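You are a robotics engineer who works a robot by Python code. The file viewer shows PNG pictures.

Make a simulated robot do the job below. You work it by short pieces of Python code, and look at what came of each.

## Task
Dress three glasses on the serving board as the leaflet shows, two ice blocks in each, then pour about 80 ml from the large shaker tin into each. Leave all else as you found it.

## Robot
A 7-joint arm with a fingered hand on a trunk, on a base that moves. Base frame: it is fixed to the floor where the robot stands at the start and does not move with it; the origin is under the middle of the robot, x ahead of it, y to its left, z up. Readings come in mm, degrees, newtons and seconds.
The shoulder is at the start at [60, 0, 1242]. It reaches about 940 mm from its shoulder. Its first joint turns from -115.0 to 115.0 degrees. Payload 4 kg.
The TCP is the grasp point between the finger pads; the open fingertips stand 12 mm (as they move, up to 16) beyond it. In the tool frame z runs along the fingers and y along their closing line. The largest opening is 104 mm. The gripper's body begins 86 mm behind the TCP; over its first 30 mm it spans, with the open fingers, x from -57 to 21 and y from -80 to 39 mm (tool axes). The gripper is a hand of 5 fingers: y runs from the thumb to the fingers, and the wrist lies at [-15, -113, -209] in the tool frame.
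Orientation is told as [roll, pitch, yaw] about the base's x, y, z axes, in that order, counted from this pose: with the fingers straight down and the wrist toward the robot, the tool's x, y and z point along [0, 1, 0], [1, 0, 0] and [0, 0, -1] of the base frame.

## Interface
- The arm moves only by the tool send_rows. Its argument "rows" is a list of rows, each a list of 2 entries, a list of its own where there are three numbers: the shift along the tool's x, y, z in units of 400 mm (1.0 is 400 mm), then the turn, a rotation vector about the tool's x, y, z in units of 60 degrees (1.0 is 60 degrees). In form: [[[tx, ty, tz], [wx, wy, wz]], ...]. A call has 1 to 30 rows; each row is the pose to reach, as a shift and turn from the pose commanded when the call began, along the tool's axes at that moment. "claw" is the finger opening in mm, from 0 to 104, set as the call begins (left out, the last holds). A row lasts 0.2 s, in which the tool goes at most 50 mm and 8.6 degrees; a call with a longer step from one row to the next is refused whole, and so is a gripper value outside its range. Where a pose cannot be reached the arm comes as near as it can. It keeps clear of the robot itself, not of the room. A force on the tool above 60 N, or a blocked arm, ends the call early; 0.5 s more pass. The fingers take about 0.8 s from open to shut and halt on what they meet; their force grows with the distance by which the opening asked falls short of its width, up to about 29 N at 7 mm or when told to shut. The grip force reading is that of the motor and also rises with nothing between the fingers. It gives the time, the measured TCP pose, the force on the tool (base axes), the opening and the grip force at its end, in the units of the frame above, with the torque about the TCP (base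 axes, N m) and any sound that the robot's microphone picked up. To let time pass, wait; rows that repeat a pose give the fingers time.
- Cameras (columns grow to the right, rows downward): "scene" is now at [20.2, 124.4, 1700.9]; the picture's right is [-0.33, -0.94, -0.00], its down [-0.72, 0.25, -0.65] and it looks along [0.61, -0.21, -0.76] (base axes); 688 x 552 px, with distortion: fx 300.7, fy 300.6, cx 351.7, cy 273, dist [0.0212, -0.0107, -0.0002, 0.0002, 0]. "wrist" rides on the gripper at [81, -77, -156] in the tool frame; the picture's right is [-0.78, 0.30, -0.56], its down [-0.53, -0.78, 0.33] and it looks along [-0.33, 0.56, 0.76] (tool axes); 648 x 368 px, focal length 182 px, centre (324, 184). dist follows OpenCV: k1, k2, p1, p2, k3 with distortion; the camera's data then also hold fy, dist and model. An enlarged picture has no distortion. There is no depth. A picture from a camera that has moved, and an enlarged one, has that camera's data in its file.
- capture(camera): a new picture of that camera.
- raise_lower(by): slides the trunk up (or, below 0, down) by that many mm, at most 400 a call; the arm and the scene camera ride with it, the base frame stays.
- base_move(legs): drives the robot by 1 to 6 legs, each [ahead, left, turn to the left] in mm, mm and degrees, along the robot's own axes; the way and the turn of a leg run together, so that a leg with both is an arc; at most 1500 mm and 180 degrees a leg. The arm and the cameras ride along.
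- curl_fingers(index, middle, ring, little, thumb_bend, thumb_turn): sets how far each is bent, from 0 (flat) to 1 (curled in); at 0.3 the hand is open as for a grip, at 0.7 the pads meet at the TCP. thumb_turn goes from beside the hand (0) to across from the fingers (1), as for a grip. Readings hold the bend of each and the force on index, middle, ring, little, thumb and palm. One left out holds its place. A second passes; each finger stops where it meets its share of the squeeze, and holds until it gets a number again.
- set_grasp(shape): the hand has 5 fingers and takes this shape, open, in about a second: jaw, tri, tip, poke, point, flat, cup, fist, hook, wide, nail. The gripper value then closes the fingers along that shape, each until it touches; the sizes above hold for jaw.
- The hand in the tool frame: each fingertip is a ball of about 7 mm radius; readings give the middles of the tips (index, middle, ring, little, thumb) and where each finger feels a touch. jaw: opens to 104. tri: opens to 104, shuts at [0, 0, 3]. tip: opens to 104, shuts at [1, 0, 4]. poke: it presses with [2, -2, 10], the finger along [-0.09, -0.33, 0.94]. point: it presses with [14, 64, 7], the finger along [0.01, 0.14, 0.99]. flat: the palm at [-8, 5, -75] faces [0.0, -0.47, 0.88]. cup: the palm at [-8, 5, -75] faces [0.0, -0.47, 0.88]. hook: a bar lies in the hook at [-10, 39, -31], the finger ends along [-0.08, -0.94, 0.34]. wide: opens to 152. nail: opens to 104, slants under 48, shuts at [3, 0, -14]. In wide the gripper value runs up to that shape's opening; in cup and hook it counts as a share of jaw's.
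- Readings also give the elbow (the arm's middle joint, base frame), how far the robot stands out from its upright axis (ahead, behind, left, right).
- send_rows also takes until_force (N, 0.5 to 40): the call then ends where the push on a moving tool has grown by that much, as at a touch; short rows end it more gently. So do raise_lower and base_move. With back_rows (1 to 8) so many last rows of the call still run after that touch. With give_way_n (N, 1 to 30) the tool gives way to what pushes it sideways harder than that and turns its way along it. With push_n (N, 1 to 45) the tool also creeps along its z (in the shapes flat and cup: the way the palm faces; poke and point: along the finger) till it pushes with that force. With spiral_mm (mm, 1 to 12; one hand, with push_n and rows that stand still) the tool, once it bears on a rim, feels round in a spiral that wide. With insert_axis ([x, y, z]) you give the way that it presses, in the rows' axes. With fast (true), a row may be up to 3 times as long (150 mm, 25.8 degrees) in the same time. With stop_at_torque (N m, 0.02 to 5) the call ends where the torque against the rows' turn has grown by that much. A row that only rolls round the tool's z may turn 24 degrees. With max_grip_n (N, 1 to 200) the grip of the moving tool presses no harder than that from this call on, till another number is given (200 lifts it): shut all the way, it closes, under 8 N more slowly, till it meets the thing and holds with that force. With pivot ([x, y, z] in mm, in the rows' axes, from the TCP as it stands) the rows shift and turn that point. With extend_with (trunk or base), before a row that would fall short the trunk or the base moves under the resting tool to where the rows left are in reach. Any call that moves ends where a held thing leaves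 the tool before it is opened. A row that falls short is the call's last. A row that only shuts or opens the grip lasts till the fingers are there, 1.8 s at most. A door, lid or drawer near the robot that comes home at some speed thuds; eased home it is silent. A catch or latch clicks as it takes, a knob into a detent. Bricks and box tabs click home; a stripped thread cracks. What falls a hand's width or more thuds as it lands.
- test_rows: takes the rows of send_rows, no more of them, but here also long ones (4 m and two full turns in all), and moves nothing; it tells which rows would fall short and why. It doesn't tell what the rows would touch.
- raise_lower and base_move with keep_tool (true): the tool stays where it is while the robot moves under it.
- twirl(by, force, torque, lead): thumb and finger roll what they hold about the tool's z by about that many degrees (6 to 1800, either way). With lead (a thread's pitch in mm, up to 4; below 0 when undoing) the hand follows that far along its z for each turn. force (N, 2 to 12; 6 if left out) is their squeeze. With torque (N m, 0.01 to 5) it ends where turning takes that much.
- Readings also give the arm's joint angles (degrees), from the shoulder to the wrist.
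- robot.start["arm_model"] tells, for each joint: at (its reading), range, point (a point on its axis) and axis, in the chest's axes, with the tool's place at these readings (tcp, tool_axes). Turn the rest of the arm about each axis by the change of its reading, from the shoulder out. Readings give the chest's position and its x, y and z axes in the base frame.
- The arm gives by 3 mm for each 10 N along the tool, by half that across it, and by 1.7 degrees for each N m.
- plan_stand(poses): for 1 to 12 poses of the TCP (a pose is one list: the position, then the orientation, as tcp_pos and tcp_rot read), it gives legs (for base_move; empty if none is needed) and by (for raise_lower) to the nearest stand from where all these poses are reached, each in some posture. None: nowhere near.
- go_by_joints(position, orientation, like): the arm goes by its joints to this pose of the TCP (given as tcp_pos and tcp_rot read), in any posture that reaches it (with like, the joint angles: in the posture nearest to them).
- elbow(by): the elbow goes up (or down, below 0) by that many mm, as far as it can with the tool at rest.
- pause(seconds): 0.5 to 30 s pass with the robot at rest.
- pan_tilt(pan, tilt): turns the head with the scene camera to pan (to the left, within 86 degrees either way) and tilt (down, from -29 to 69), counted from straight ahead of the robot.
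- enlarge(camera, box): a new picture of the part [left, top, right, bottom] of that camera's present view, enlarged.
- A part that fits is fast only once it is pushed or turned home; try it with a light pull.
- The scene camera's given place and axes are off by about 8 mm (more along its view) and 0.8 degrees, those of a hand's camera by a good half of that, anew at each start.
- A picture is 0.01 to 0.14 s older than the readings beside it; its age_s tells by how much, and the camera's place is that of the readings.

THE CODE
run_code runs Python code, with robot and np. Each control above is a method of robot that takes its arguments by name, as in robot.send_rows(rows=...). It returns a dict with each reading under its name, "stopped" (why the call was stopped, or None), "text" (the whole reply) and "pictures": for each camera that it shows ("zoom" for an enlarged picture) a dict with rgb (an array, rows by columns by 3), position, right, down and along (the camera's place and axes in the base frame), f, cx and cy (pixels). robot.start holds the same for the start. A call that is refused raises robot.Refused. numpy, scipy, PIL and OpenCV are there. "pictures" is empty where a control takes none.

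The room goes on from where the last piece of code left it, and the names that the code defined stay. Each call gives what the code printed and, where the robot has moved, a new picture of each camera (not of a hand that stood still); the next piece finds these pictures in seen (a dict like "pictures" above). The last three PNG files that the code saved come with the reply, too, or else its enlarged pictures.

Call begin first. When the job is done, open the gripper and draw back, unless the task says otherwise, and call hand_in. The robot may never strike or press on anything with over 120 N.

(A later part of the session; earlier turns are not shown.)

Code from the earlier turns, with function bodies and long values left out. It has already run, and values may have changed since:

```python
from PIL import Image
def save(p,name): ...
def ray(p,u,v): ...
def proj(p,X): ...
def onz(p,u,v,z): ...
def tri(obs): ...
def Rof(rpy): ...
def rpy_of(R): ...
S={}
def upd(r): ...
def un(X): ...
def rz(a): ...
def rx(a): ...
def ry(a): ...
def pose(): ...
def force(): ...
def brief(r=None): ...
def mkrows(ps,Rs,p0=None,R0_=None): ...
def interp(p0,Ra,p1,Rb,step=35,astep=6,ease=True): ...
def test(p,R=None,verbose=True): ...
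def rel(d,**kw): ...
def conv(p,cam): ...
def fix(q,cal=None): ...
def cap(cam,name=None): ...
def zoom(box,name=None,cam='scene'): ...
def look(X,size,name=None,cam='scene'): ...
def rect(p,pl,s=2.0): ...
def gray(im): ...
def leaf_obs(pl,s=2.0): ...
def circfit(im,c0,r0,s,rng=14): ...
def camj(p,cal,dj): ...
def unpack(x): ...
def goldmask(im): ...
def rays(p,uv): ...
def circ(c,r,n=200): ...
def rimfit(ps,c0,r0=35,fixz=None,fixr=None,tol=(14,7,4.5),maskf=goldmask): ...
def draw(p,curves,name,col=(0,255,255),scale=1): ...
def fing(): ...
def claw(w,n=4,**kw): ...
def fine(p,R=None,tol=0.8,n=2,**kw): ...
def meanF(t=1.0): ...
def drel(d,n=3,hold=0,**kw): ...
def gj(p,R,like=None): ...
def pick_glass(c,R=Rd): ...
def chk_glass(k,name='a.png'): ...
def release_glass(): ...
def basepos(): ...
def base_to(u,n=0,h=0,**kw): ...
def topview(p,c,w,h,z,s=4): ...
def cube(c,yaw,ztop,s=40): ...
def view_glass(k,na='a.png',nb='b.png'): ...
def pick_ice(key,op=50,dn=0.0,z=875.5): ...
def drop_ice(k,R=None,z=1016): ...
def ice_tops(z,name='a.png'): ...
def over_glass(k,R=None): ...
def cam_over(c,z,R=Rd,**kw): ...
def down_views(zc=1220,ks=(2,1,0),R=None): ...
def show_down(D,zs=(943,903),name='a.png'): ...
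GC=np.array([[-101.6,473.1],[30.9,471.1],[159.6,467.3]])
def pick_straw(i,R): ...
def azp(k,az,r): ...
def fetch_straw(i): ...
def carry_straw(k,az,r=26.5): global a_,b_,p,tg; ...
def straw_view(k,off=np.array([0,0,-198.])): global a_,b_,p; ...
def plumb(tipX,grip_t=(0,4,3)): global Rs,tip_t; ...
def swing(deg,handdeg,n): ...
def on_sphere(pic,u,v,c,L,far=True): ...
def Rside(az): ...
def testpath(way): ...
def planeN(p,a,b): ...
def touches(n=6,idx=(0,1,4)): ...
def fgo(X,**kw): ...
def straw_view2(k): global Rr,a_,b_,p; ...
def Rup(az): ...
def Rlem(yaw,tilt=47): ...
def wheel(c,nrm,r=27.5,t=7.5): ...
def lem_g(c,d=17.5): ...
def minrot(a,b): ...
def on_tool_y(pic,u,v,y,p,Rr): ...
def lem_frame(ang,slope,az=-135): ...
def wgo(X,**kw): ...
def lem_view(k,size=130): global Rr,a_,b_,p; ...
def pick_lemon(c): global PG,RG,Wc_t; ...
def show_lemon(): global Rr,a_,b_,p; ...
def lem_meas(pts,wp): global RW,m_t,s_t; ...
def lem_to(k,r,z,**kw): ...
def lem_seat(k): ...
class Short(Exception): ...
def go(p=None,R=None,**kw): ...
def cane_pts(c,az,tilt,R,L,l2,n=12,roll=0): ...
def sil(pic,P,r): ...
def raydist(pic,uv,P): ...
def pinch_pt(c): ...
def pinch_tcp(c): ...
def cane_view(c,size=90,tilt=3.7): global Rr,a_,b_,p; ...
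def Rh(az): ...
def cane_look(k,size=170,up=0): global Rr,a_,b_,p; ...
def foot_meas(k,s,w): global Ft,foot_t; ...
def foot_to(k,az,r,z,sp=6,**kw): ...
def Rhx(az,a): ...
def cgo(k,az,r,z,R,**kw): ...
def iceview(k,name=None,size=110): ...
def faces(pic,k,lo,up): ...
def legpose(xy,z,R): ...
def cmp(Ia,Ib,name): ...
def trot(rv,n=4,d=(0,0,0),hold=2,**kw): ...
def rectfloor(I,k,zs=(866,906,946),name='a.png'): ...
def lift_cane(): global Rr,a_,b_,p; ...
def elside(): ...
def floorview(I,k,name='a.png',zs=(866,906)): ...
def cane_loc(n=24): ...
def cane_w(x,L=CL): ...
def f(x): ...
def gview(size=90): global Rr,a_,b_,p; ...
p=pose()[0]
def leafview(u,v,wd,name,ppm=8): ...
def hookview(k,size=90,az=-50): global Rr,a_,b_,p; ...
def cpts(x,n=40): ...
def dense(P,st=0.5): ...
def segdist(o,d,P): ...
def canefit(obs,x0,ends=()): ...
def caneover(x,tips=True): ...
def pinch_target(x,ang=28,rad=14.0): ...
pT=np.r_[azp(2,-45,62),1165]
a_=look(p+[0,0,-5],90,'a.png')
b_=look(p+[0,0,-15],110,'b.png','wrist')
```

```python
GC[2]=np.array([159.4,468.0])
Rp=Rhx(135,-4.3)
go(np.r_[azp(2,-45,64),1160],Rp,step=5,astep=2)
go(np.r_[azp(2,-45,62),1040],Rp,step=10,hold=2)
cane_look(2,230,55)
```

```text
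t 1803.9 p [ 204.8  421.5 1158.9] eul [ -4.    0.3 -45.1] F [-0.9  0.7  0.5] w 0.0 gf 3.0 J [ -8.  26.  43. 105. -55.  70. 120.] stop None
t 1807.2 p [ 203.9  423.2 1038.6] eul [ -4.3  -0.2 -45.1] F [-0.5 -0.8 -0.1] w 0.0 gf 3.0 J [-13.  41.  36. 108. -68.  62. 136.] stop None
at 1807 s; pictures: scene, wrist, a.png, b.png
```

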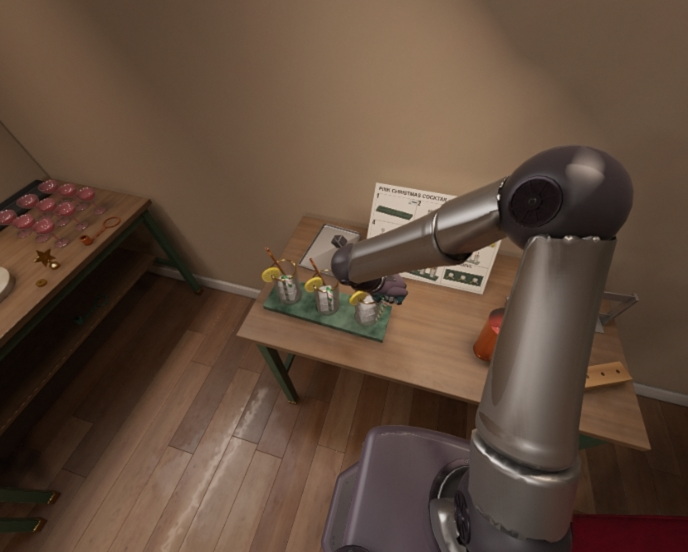

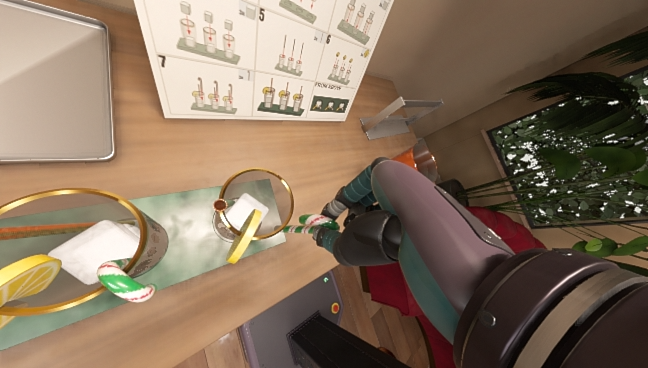

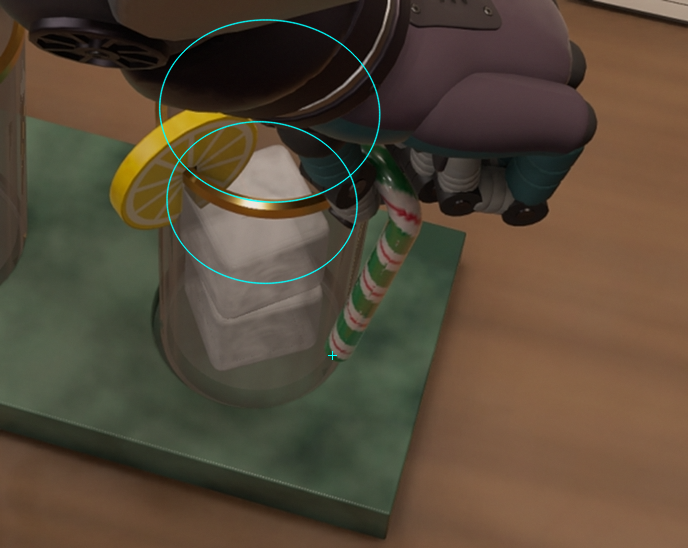

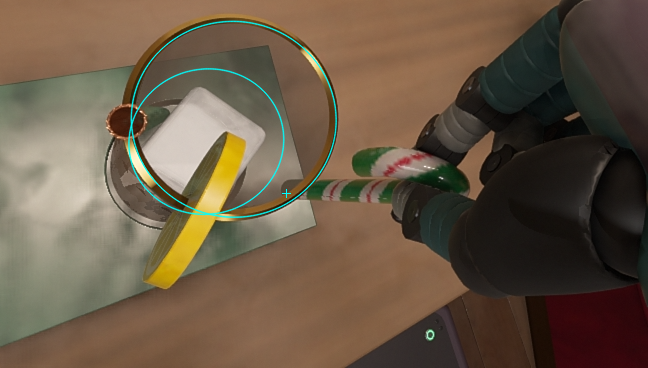

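```python
foot_meas(2,(340,350),(289,189))
fine(np.r_[azp(2,-45,37),1034],Rp,step=3)
cane_look(2,200,60)
```

```text
foot [197.7 433.3 913.5] res [0.4 0.4] tool [ 12.   12.1 124.5] r 51.7 az -42.0
t 1810.9 p [ 184.6  440.  1033.8] eul [ -4.5  -0.1 -44.8] F [0.1 0.1 0.2] w 0.0 gf 3.4 J [-15.  44.  35. 103. -68.  63. 134.] stop None
at 1811 s; pictures: scene, wrist, a.png, b.png
```

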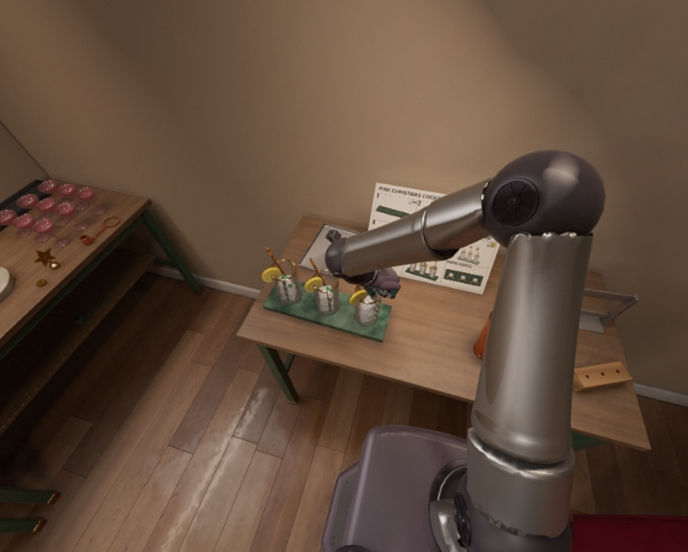

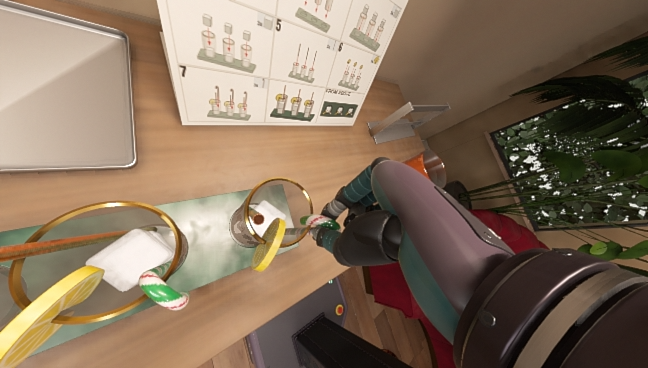

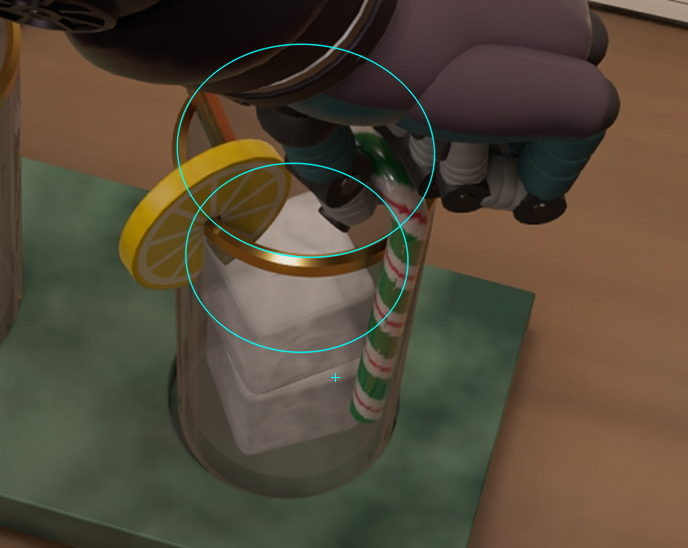

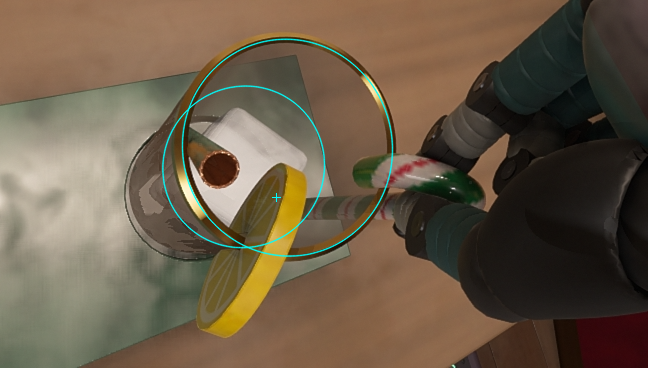

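```python
drel(np.r_[azp(2,-45,36),1014.5]-pose()[0],n=6,hold=1,until_force=1.5)
print(S['finger forces'])
cane_look(2,200,60)
Image.open('b.png').save('c.png')
claw(7,6); brief()
cane_look(2,200,60)
```

```text
t 1812.6 p [ 185.4  442.6 1016. ] eul [ -4.5  -0.1 -44.7] F [ 1.  -0.2 -0.1] w 0.0 gf 3.1 J [-15.  46.  34. 103. -71.  62. 136.] stop None
[0.1, 0.1, 0.1, 0.1, 0.1, 0.1]
t 1814.8 p [ 185.7  442.5 1015.9] eul [ -4.5  -0.1 -44.7] F [-0.4 -0.3  1. ] w 6.0 gf 1.1 J [-15.  46.  34. 103. -71.  62. 136.] stop None
at 1815 s; pictures: scene, wrist, c.png, a.png, b.png
```

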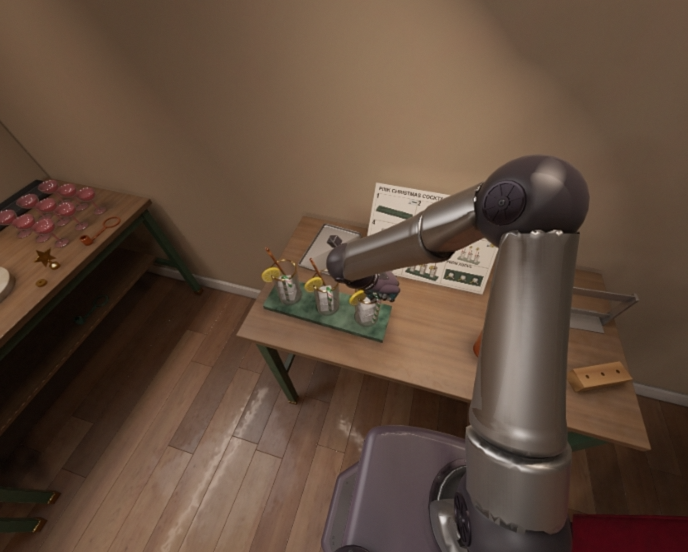

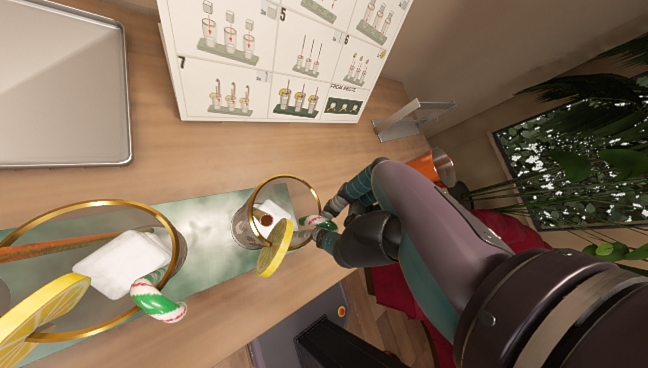

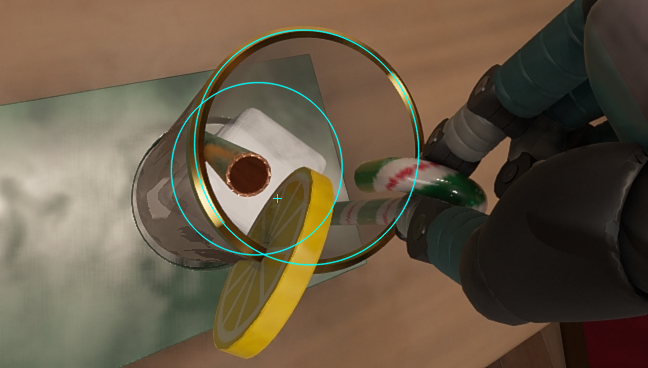

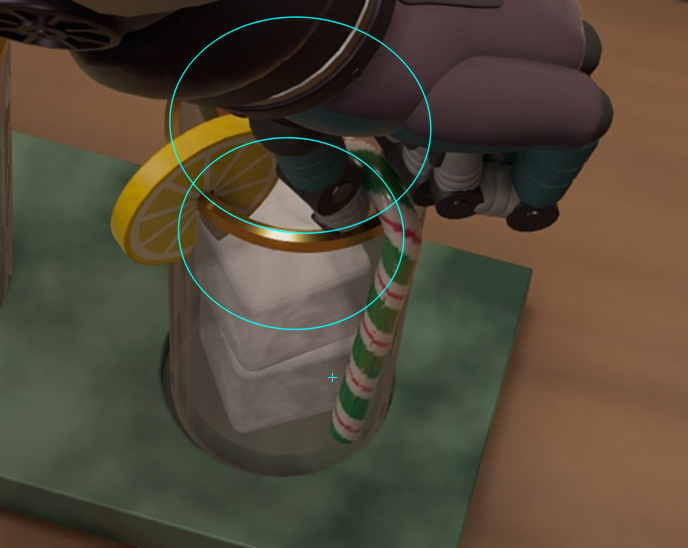

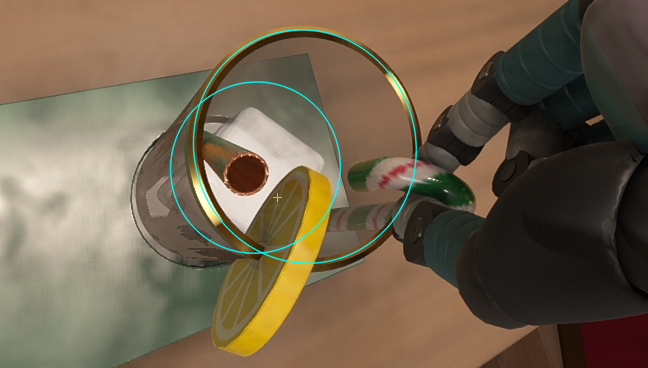

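```python
drel([0,0,-1.5],n=2,hold=0,until_force=1.5)
claw(11,5); brief()
claw(17,4); brief()
cane_look(2,200,60); Image.open('a.png').save('c.png')
drel([0,0,30],n=6,until_force=2.0)
drel([20,0,110],n=6,hold=1)
go(np.r_[azp(2,-45,62),1165],Rh(215),astep=7)
look([*GC[2],940],230,'a.png'); look([*GC[2],960],200,'b.png','wrist');
```

```text
t 1815.7 p [ 184.9  443.2 1014.3] eul [ -4.5  -0.1 -44.8] F [0.5 0.3 0.8] w 3.3 gf 0.7 J [-16.  47.  34. 103. -71.  62. 137.] stop None
t 1817.3 p [ 184.8  443.2 1014.4] eul [ -4.5  -0.1 -44.7] F [ 0.5 -0.3 -0.6] w 10.2 gf 0.1 J [-16.  47.  34. 103. -71.  62. 136.] stop None
t 1818.7 p [ 184.8  443.2 1014.4] eul [ -4.5  -0.1 -44.7] F [-1.   0.3  0.4] w 15.5 gf 0.1 J [-16.  47.  34. 103. -71.  62. 136.] stop None
t 1820.4 p [ 185.1  443.2 1044.4] eul [ -4.5  -0.1 -44.8] F [-0.1 -0.1 -0.8] w 15.5 gf 0.1 J [-14.  43.  36. 103. -68.  64. 133.] stop None
t 1822.2 p [ 205.6  442.7 1154.1] eul [ -4.5  -0.1 -44.7] F [ 0.3 -0.5 -0.1] w 15.5 gf 0.0 J [ -7.  28.  42. 102. -56.  69. 118.] stop None
t 1825.6 p [ 203.4  424.  1165.7] eul [ 0.1 -0.2 34.8] F [ 0.   0.6 -0.5] w 15.5 gf 0.0 J [ 36.  23.  71. 120. -53.  21.  36.] stop None
at 1826 s; pictures: scene, wrist, c.png, a.png, b.png
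```

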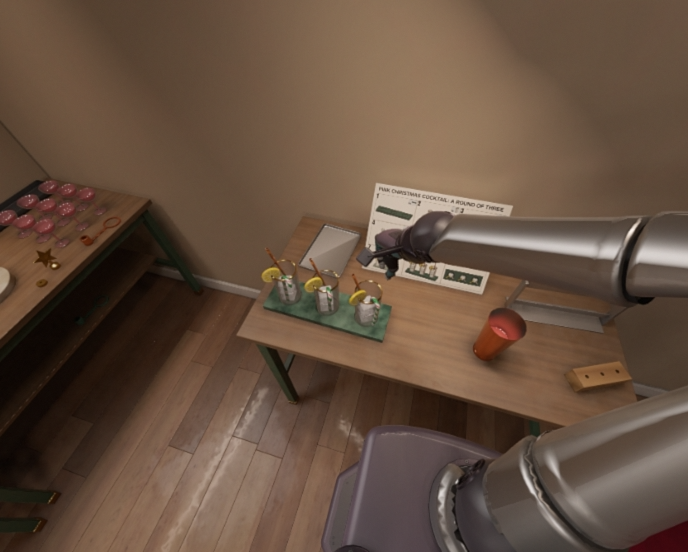

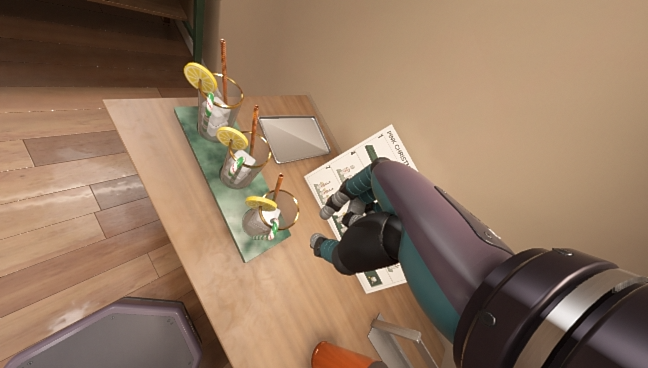

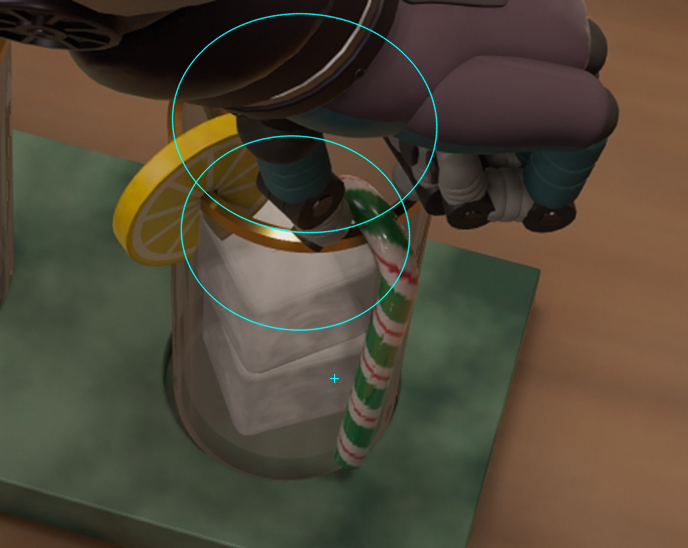

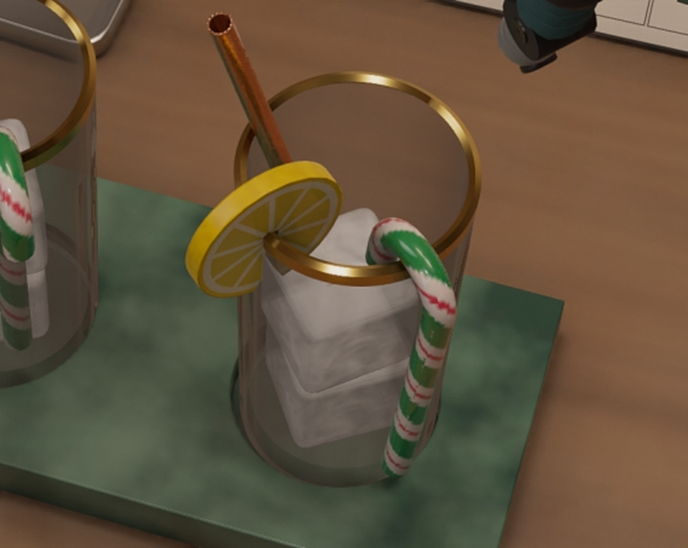

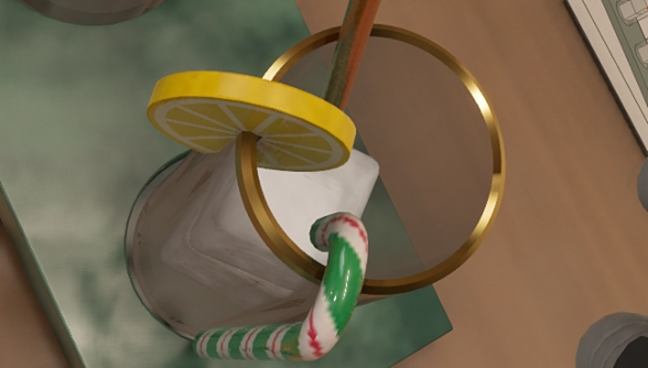

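```python
go(np.r_[azp(2,-55,55),1165],Rh(295),astep=7)
base_to(290,-20,0)
k=1
go(np.r_[azp(1,-55,62),1075],Rhx(295,-5),step=20,hold=1)
hookview(1,az=-55)
```

```text
t 1828.7 p [ 190.6  422.7 1164.4] eul [  0.1  -0.2 114.7] F [ 0.4  0.3 -0.3] w 15.5 gf 0.2 J [ 33.  74.  95.  94. -44.  71. -56.] stop None
base (array([289.6, -18.2]), np.float64(0.3222896332749272)) None
t 1830.4 p [  59.6  424.6 1163.9] eul [  0.1  -0.1 114.6] F [ 0.2 -0.6 -0.6] w 15.5 gf 0.0 J [ 32.  74.  95.  94. -44.  71. -56.] stop None
t 1832.4 p [  65.7  418.5 1074.4] eul [ -4.9   0.2 115. ] F [-0.1 -0.8  0. ] w 15.5 gf 0.1 J [ 31.  76.  86.  98. -51.  64. -56.] stop None
at 1832 s; pictures: scene, wrist, a.png, b.png
```

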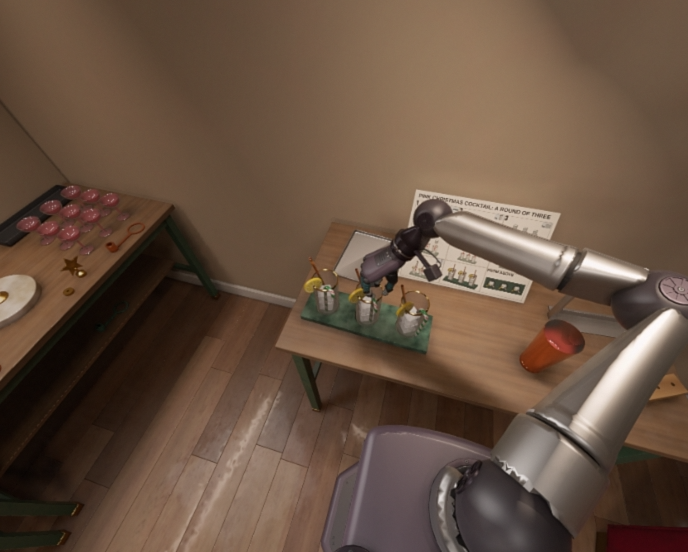

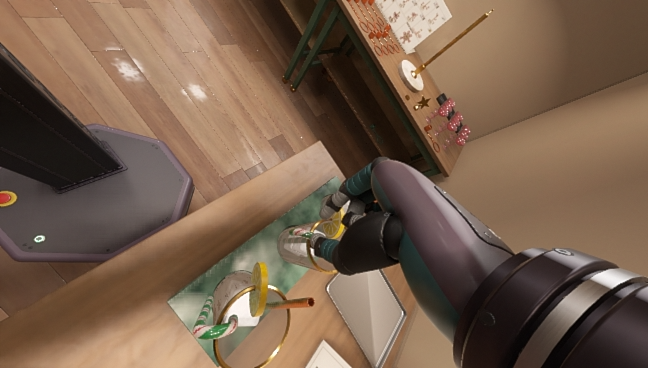

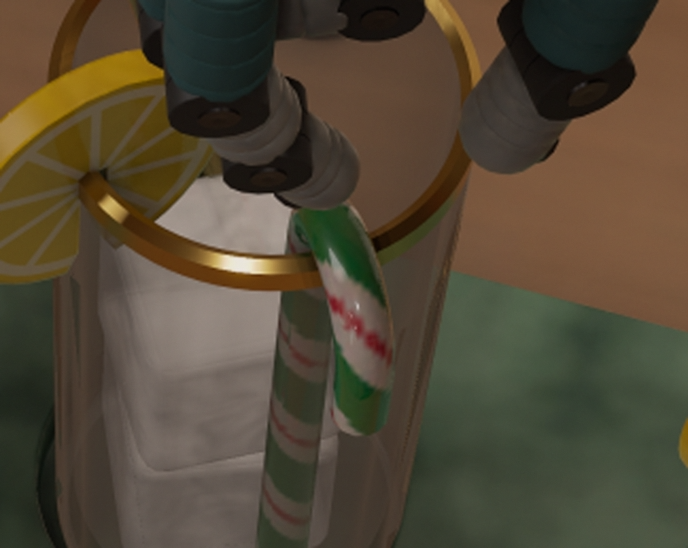

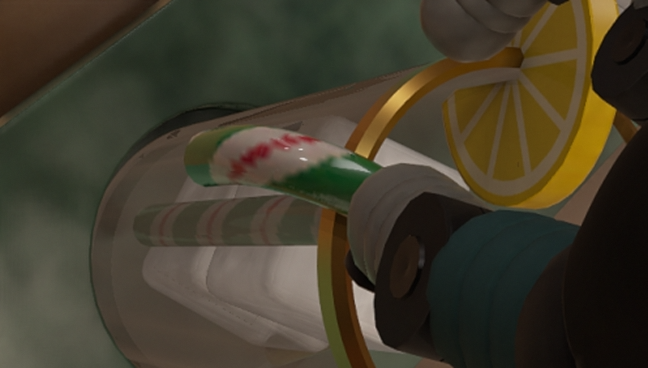

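```python
obs=[(a_,'arc',[(355,212),(378,255),(391,305),(395,355),(389,410),(315,265),(328,305),(335,350),(334,400)]),
     (a_,'leg',[(281,300),(270,410),(259,525),(320,440),(311,525)]),
     (b_,'arc',[(205,132),(250,126),(300,133),(345,150),(375,165),(215,186),(250,185),(295,196),(340,212)]),
     (b_,'leg',[(152,206),(220,200),(270,196),(152,246),(230,246),(310,245)])]
X1=canefit(obs,[*azp(1,-55,40),991,-60,0,0],[(a_,-1,(361,414)),(b_,0,(147,226))])
caneover(X1); d=X1[:2]-GC[1]; print(np.linalg.norm(d),np.degrees(np.arctan2(d[1],d[0])))
Tg,Rg=pinch_target(X1); print(Tg)
```

```text
cane [ 53.7 438.3 989.1 -59.8  -0.4   0.3] rms 0.25
39.9601522049483 -55.17231952888279
[  56.3  432.5 1005.2]
at 1832 s; pictures: a.png, b.png
```

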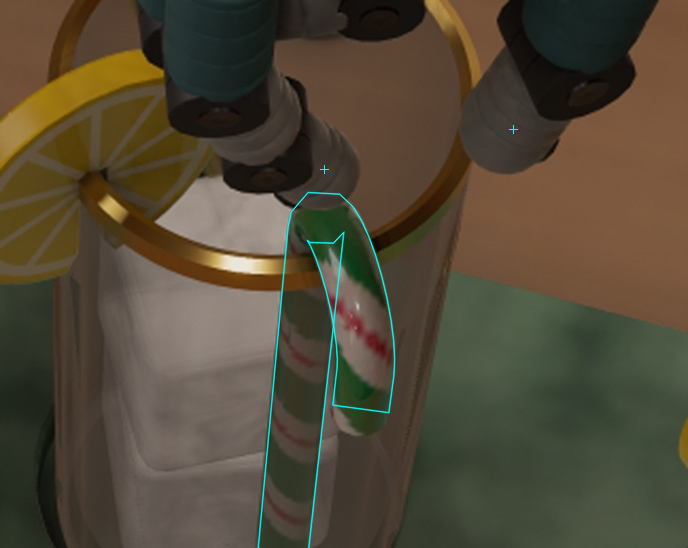

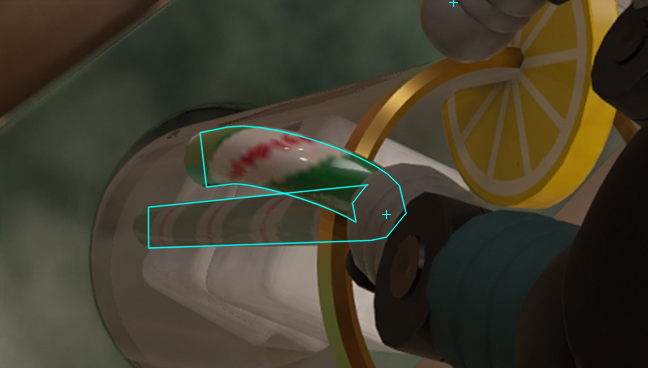

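```python
Rg=Rhx(300.2,-5); Tg=np.array([56.5,432.5,1006.3])
fine(Tg+[0,0,22],Rg,step=8)
look(Tg+[30,15,50],220,'a.png'); look([116,463,1060],150,'b.png','wrist');
```

```text
t 1835.9 p [  54.8  433.4 1027.8] eul [ -5.   -0.2 120.3] F [-0.6  0.4  0.1] w 15.5 gf 0.0 J [ 27.  83.  82.  94. -55.  64. -63.] stop None
at 1836 s; pictures: scene, wrist, a.png, b.png
```

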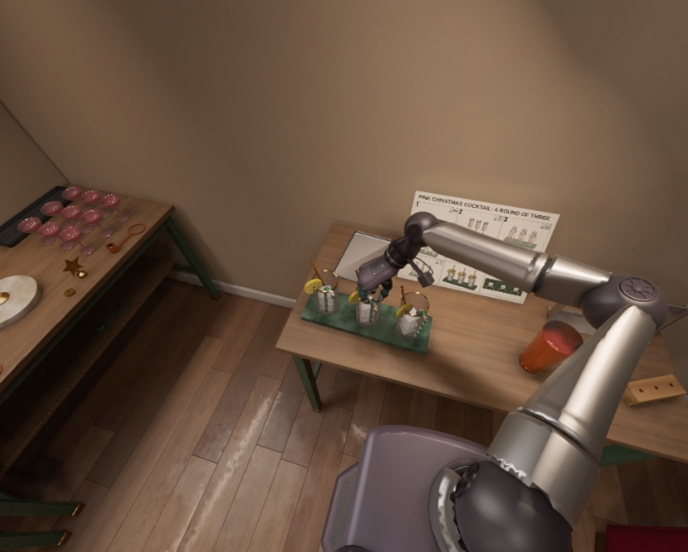

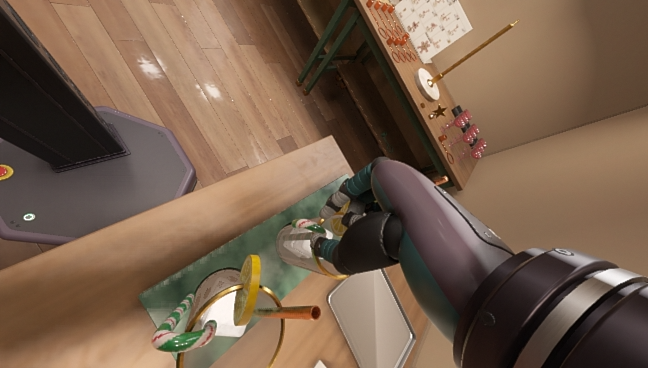

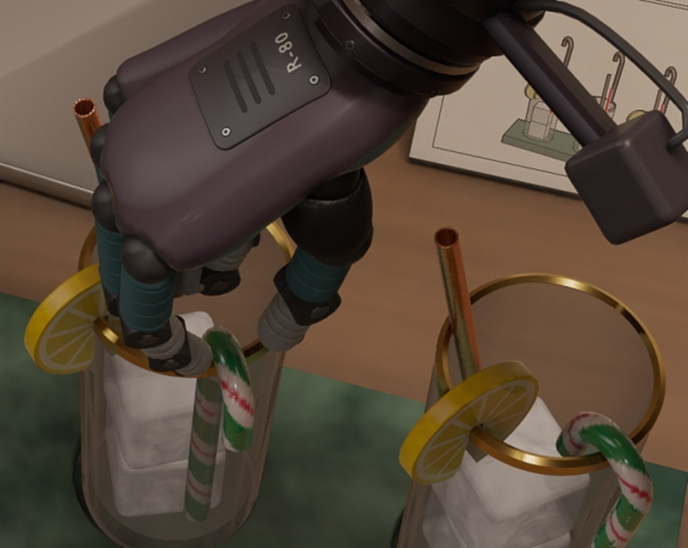

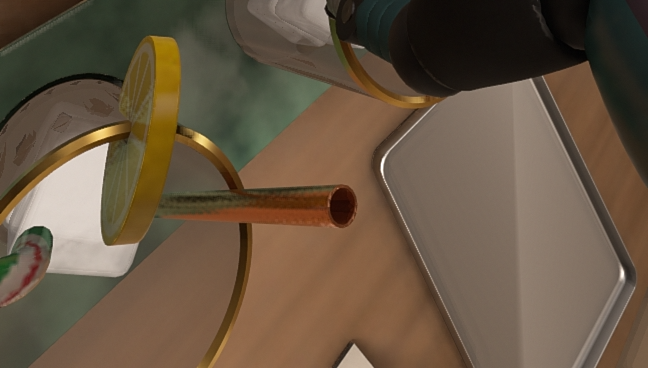

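```python
drel(Tg-pose()[0],n=6,hold=1,until_force=1.5)
e=Tg-pose()[0]
if np.linalg.norm(e)>1.0 and not S['stopped']: drel(e*0.7,n=1,hold=1)
print(pose()[0]-Tg,S.get('touch'),S['finger forces'])
hookview(1,az=-55); caneover(X1)
```

```text
t 1837.7 p [  57.4  431.1 1006. ] eul [ -5.   -0.2 120.3] F [-0.1 -0.2  0.6] w 15.5 gf 0.1 J [ 27.  85.  80.  94. -57.  63. -64.] stop None
t 1838.3 p [  57.4  432.5 1006.3] eul [ -5.2  -0.1 120.3] F [0.1 0.3 0. ] w 15.5 gf 0.1 J [ 27.  85.  80.  94. -57.  63. -64.] stop None
[0.9 0.  0. ] None [0.1, 0.0, 0.1, 0.0, 0.1, 0.0]
at 1838 s; pictures: scene, wrist, a.png, b.png
```

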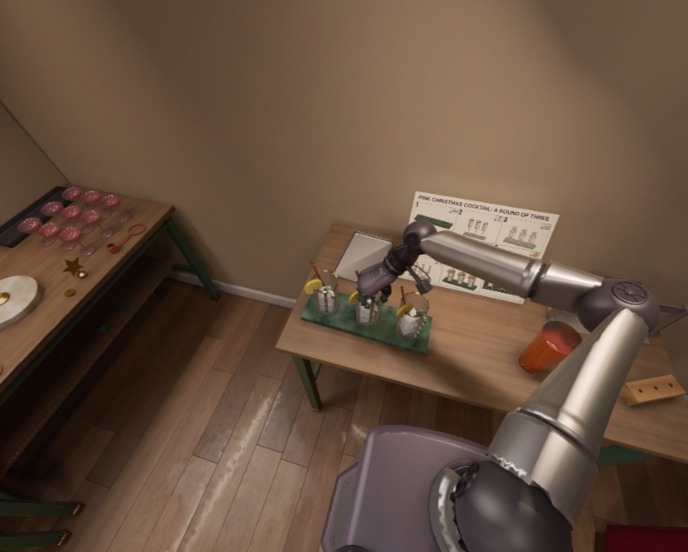

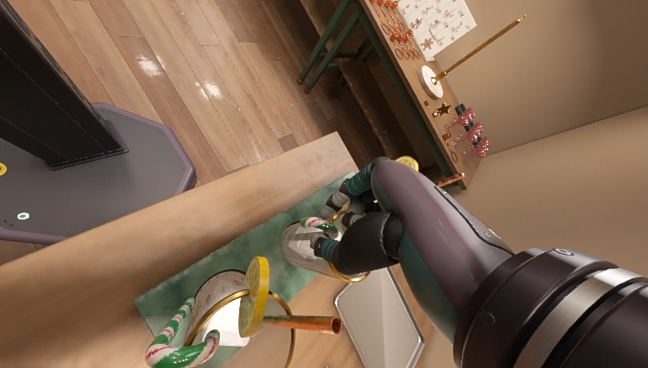

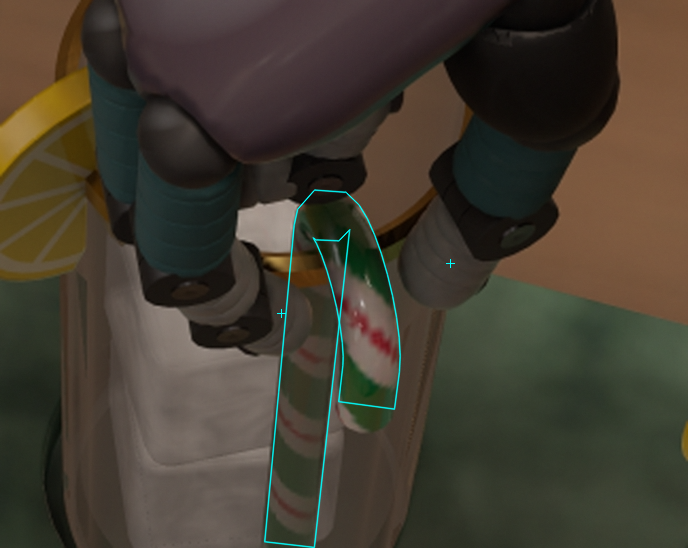

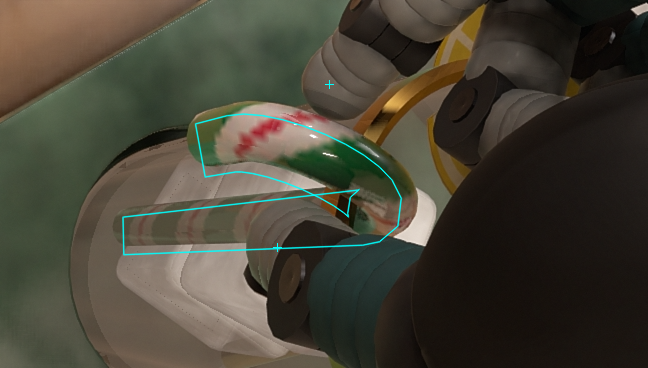

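```python
claw(0,8,max_grip_n=3.5); brief()
touches(1,(0,4))
drel([-2,4,30],n=6,until_force=2.0)
touches(1,(0,4))
hookview(1,150,-55)
```

```text
t 1840.4 p [  57.2  432.7 1006.2] eul [ -5.2  -0.1 120.3] F [-0.4  1.4 -0.3] w 0.2 gf 2.7 J [ 27.  85.  80.  94. -57.  63. -64.] stop None
touch [[nan, nan, nan], [nan, nan, nan]] tips [[1.2, 4.3, 5.1], [-0.2, -7.8, 3.2]] w 0.2 ff [0.1, 0.0, 0.0, 0.0, 0.0, 0.0]
t 1842.6 p [  54.5  437.7 1036.7] eul [ -5.2  -0.1 120.3] F [-0.1  0.1 -0.4] w 0.2 gf 2.8 J [ 27.  82.  82.  93. -54.  65. -64.] stop None
touch [[nan, nan, nan], [nan, nan, nan]] tips [[1.2, 4.3, 5.1], [-0.2, -7.8, 3.2]] w 0.2 ff [0.0, 0.0, 0.0, 0.0, 0.0, 0.0]
at 1843 s; pictures: scene, wrist, a.png, b.png
```

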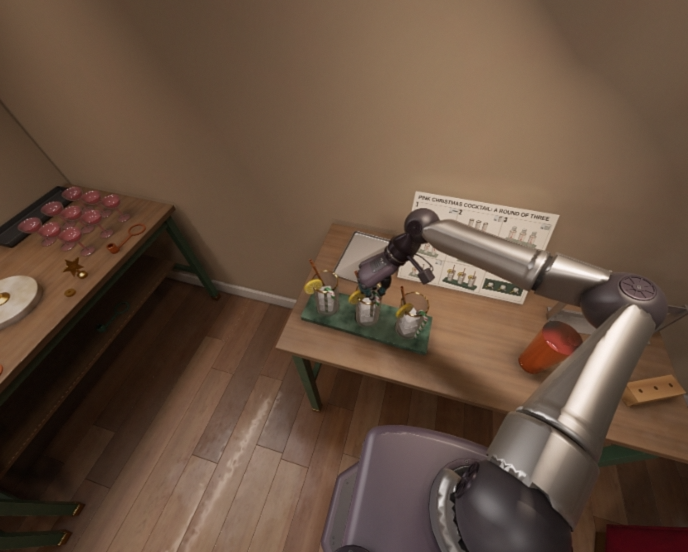

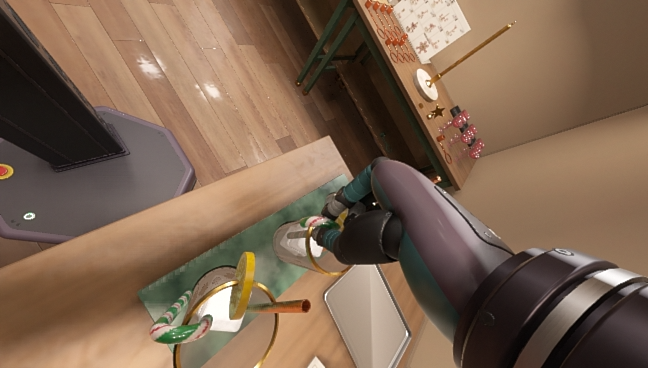

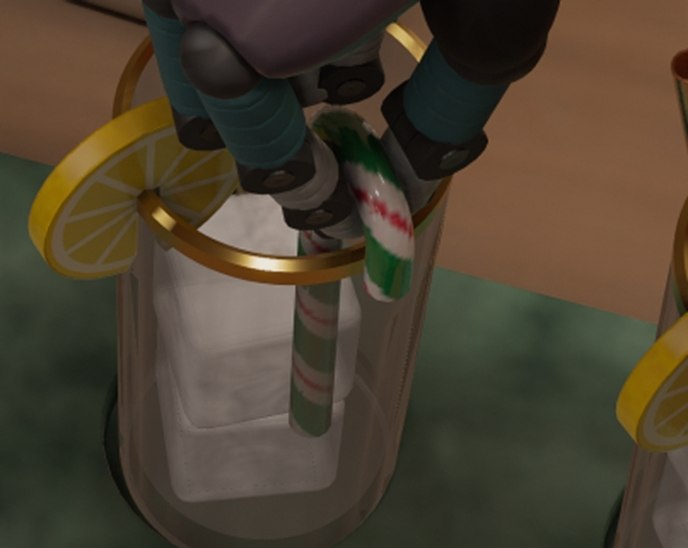

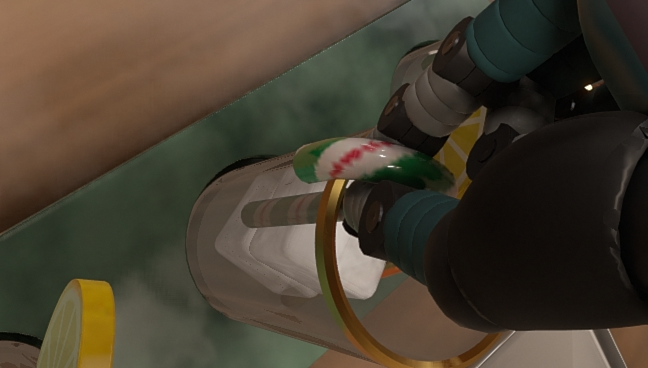

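```python
drel(np.r_[azp(1,-55,35),1090]-pose()[0],n=8,until_force=2.0)
drel(np.r_[azp(1,-55,24),1130]-pose()[0],n=8)
drel([0,0,35],n=6,hold=1)
pT=np.r_[azp(1,-49,62),1165]
go(pT,Rhx(285,-4),step=6,astep=3)
go(pT,Rhx(210,-4),astep=4)
go(pT,Rhx(131,-4),astep=4,hold=2)
touches(2,(0,4))
cane_look(1,230,55)
```

```text
t 1845.8 p [  50.8  441.5 1088.8] eul [ -5.2  -0.1 120.3] F [-0.9 -0.2 -0.8] w 0.2 gf 3.2 J [ 26.  78.  87.  91. -50.  70. -62.] stop None
t 1848.0 p [  44.4  450.9 1129.5] eul [ -5.2  -0.1 120.3] F [-0.5  0.7  0.5] w 0.2 gf 3.1 J [ 25.  75.  90.  87. -48.  74. -62.] stop None
t 1849.8 p [  44.5  450.2 1165.7] eul [ -5.2  -0.1 120.3] F [ 0.2  1.3 -1.2] w 0.2 gf 3.1 J [ 25.  72.  92.  85. -45.  77. -61.] stop None
t 1851.9 p [  71.7  427.3 1164.7] eul [ -4.    0.  105.2] F [ 0.3 -0.  -0.3] w 0.2 gf 2.5 J [ 35.  69.  93.  98. -46.  66. -47.] stop None
  !! off by 3.0 0.1
t 1857.4 p [  72.1  423.4 1164.5] eul [-3.9  0.2 29.6] F [-0.3  0.2 -0.5] w 0.2 gf 3.3 J [ 32.  25.  70. 118. -55.  28.  43.] stop None
t 1862.2 p [  71.4  424.5 1165. ] eul [ -3.9   0.1 -48.8] F [0.  0.6 0.1] w 0.2 gf 3.0 J [ -7.  28.  44. 103. -55.  73. 123.] stop None
touch [[2.0, 4.3, -12.1], [nan, nan, nan]] tips [[1.2, 4.3, 5.1], [-0.2, -7.8, 3.2]] w 0.2 ff [0.4, 0.1, 0.0, 0.1, 0.0, 0.0]
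at 1863 s; pictures: scene, wrist, a.png, b.png
```

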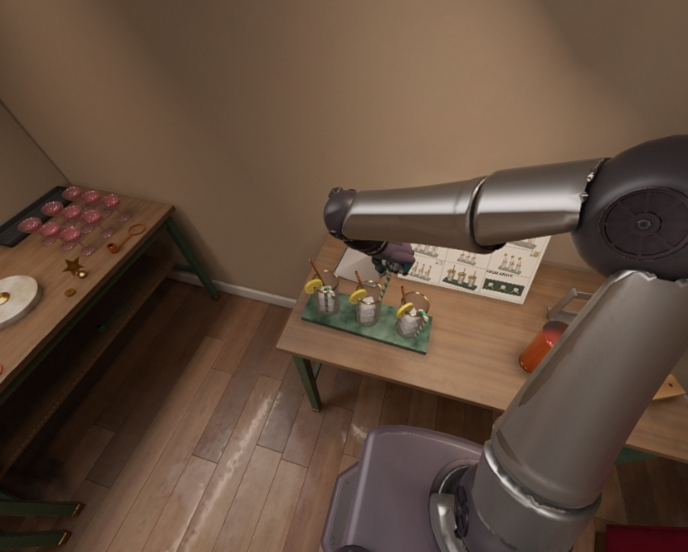

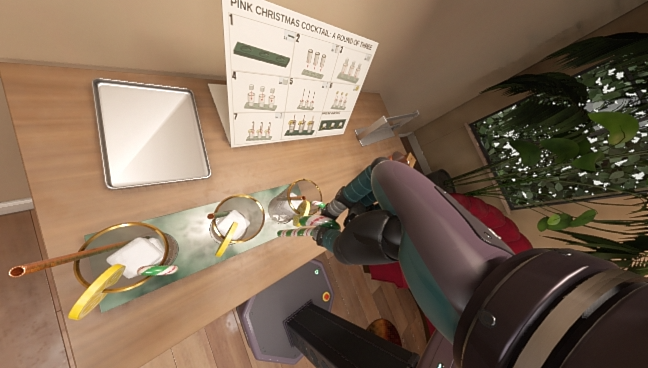

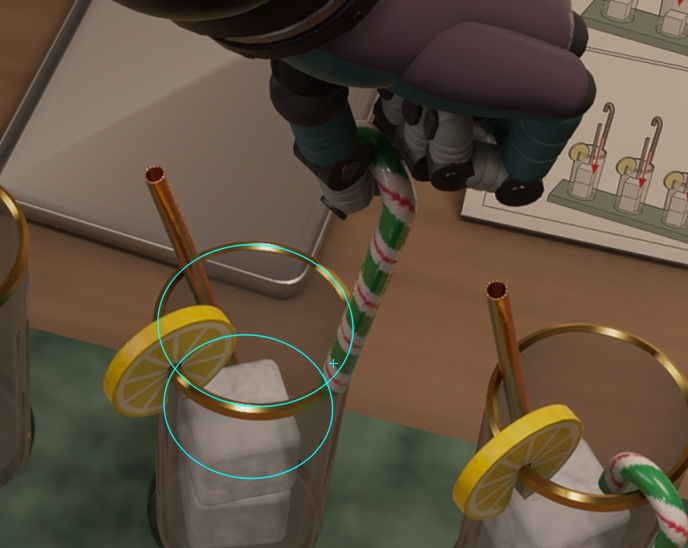

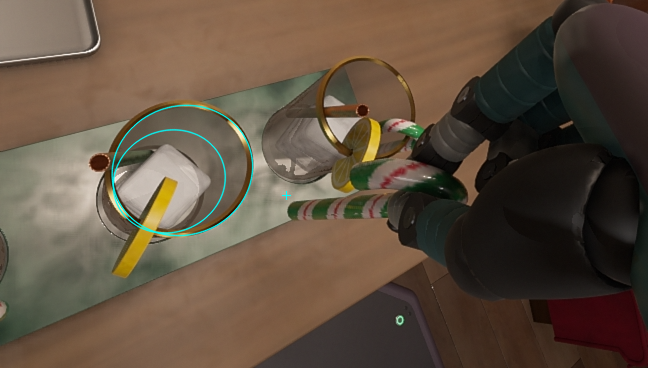

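```python
foot_meas(1,(336,385),(293,211))
x=rimfit([look([*GC[1],1001],130,None),look([*GC[1],1001],130,None,'wrist')],[*GC[1],1000],37,fixz=1000)
```

```text
foot [  68.   427.  1039.2] res [1.1 1.1] tool [  3.9   7.6 125.5] r 57.7 az -50.0
rim [  30.8  471.9 1000.    37.4] n [616, 610] rms 1.77
at 1863 s; pictures: 2511_zoom.png, 2513_zoom.png
```

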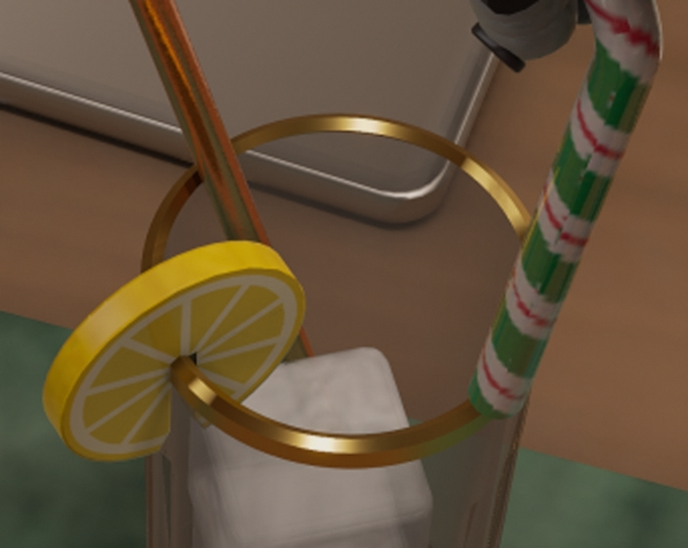

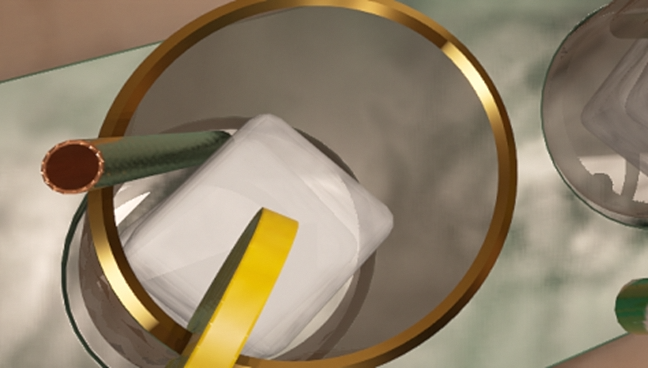

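```python
GC[1]=np.array([30.8,471.6])
Rp=Rhx(131,-4)
go(np.r_[azp(1,-49,62),1075],Rp,step=10,hold=0)
go(np.r_[azp(1,-49,58),1042],Rp,step=6,hold=2,until_force=2.0)
cane_look(1,230,55)
look([105,455,1060],150,'c.png','wrist');
```

```text
t 1865.9 p [  72.5  424.4 1076.3] eul [ -3.8  -0.1 -49.2] F [-0.1 -0.5  0.6] w 0.2 gf 3.5 J [-12.  38.  39. 107. -64.  67. 135.] stop None
t 1868.2 p [  69.4  427.2 1040.8] eul [ -4.2  -0.1 -48.8] F [-0.3  0.4  0.7] w 0.2 gf 2.8 J [-14.  43.  36. 106. -68.  64. 138.] stop None
at 1868 s; pictures: scene, wrist, a.png, b.png, c.png
```

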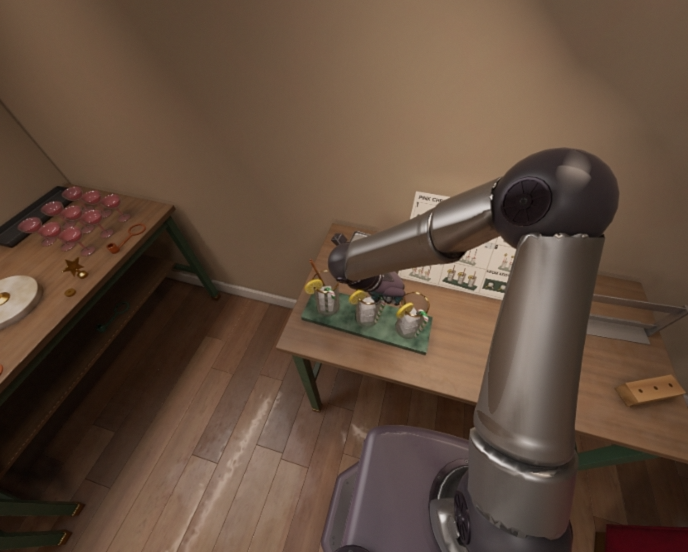

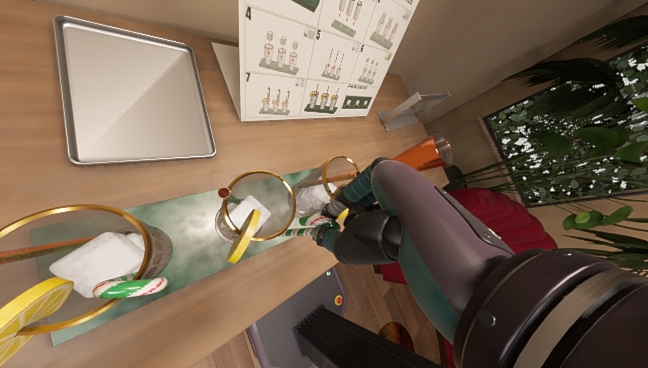

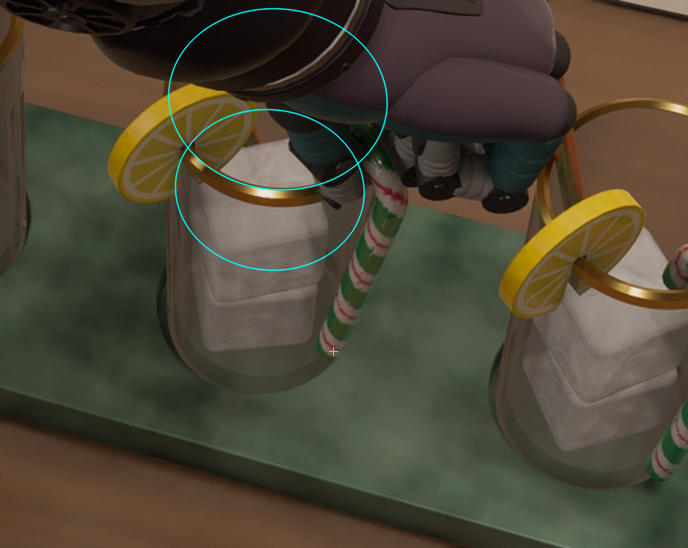

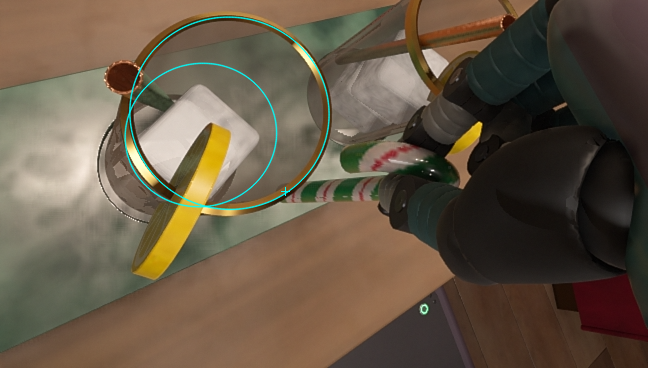

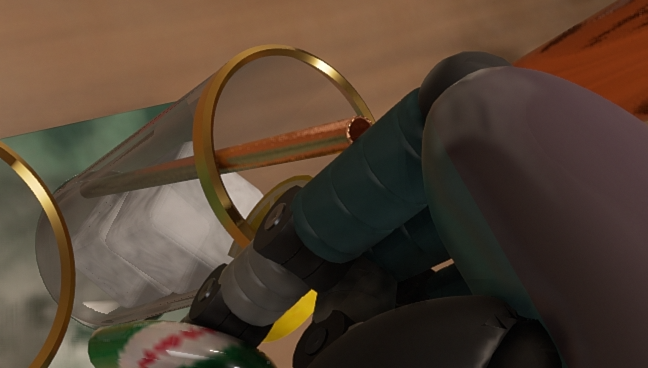

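```python
fine(np.r_[azp(1,-49,37),1034],Rp,step=3)
drel(np.r_[azp(1,-49,36),1014.5]-pose()[0],n=6,hold=1,until_force=1.5)
print(S['finger forces'])
cane_look(1,200,60)
look([105,455,1060],150,'c.png','wrist');
```

```text
t 1871.0 p [  55.6  443.9 1034.1] eul [ -3.9   0.2 -49.3] F [ 0.3 -0.5 -0.5] w 0.2 gf 3.7 J [-15.  46.  36. 102. -69.  66. 138.] stop None
t 1872.7 p [  53.3  443.1 1014.9] eul [ -3.9   0.3 -49.3] F [-0.2  0.2  0.6] w 0.2 gf 3.2 J [-16.  48.  35. 102. -70.  64. 140.] stop None
[0.4, 0.1, 0.0, 0.1, 0.0, 0.1]
at 1873 s; pictures: scene, wrist, a.png, b.png, c.png
```

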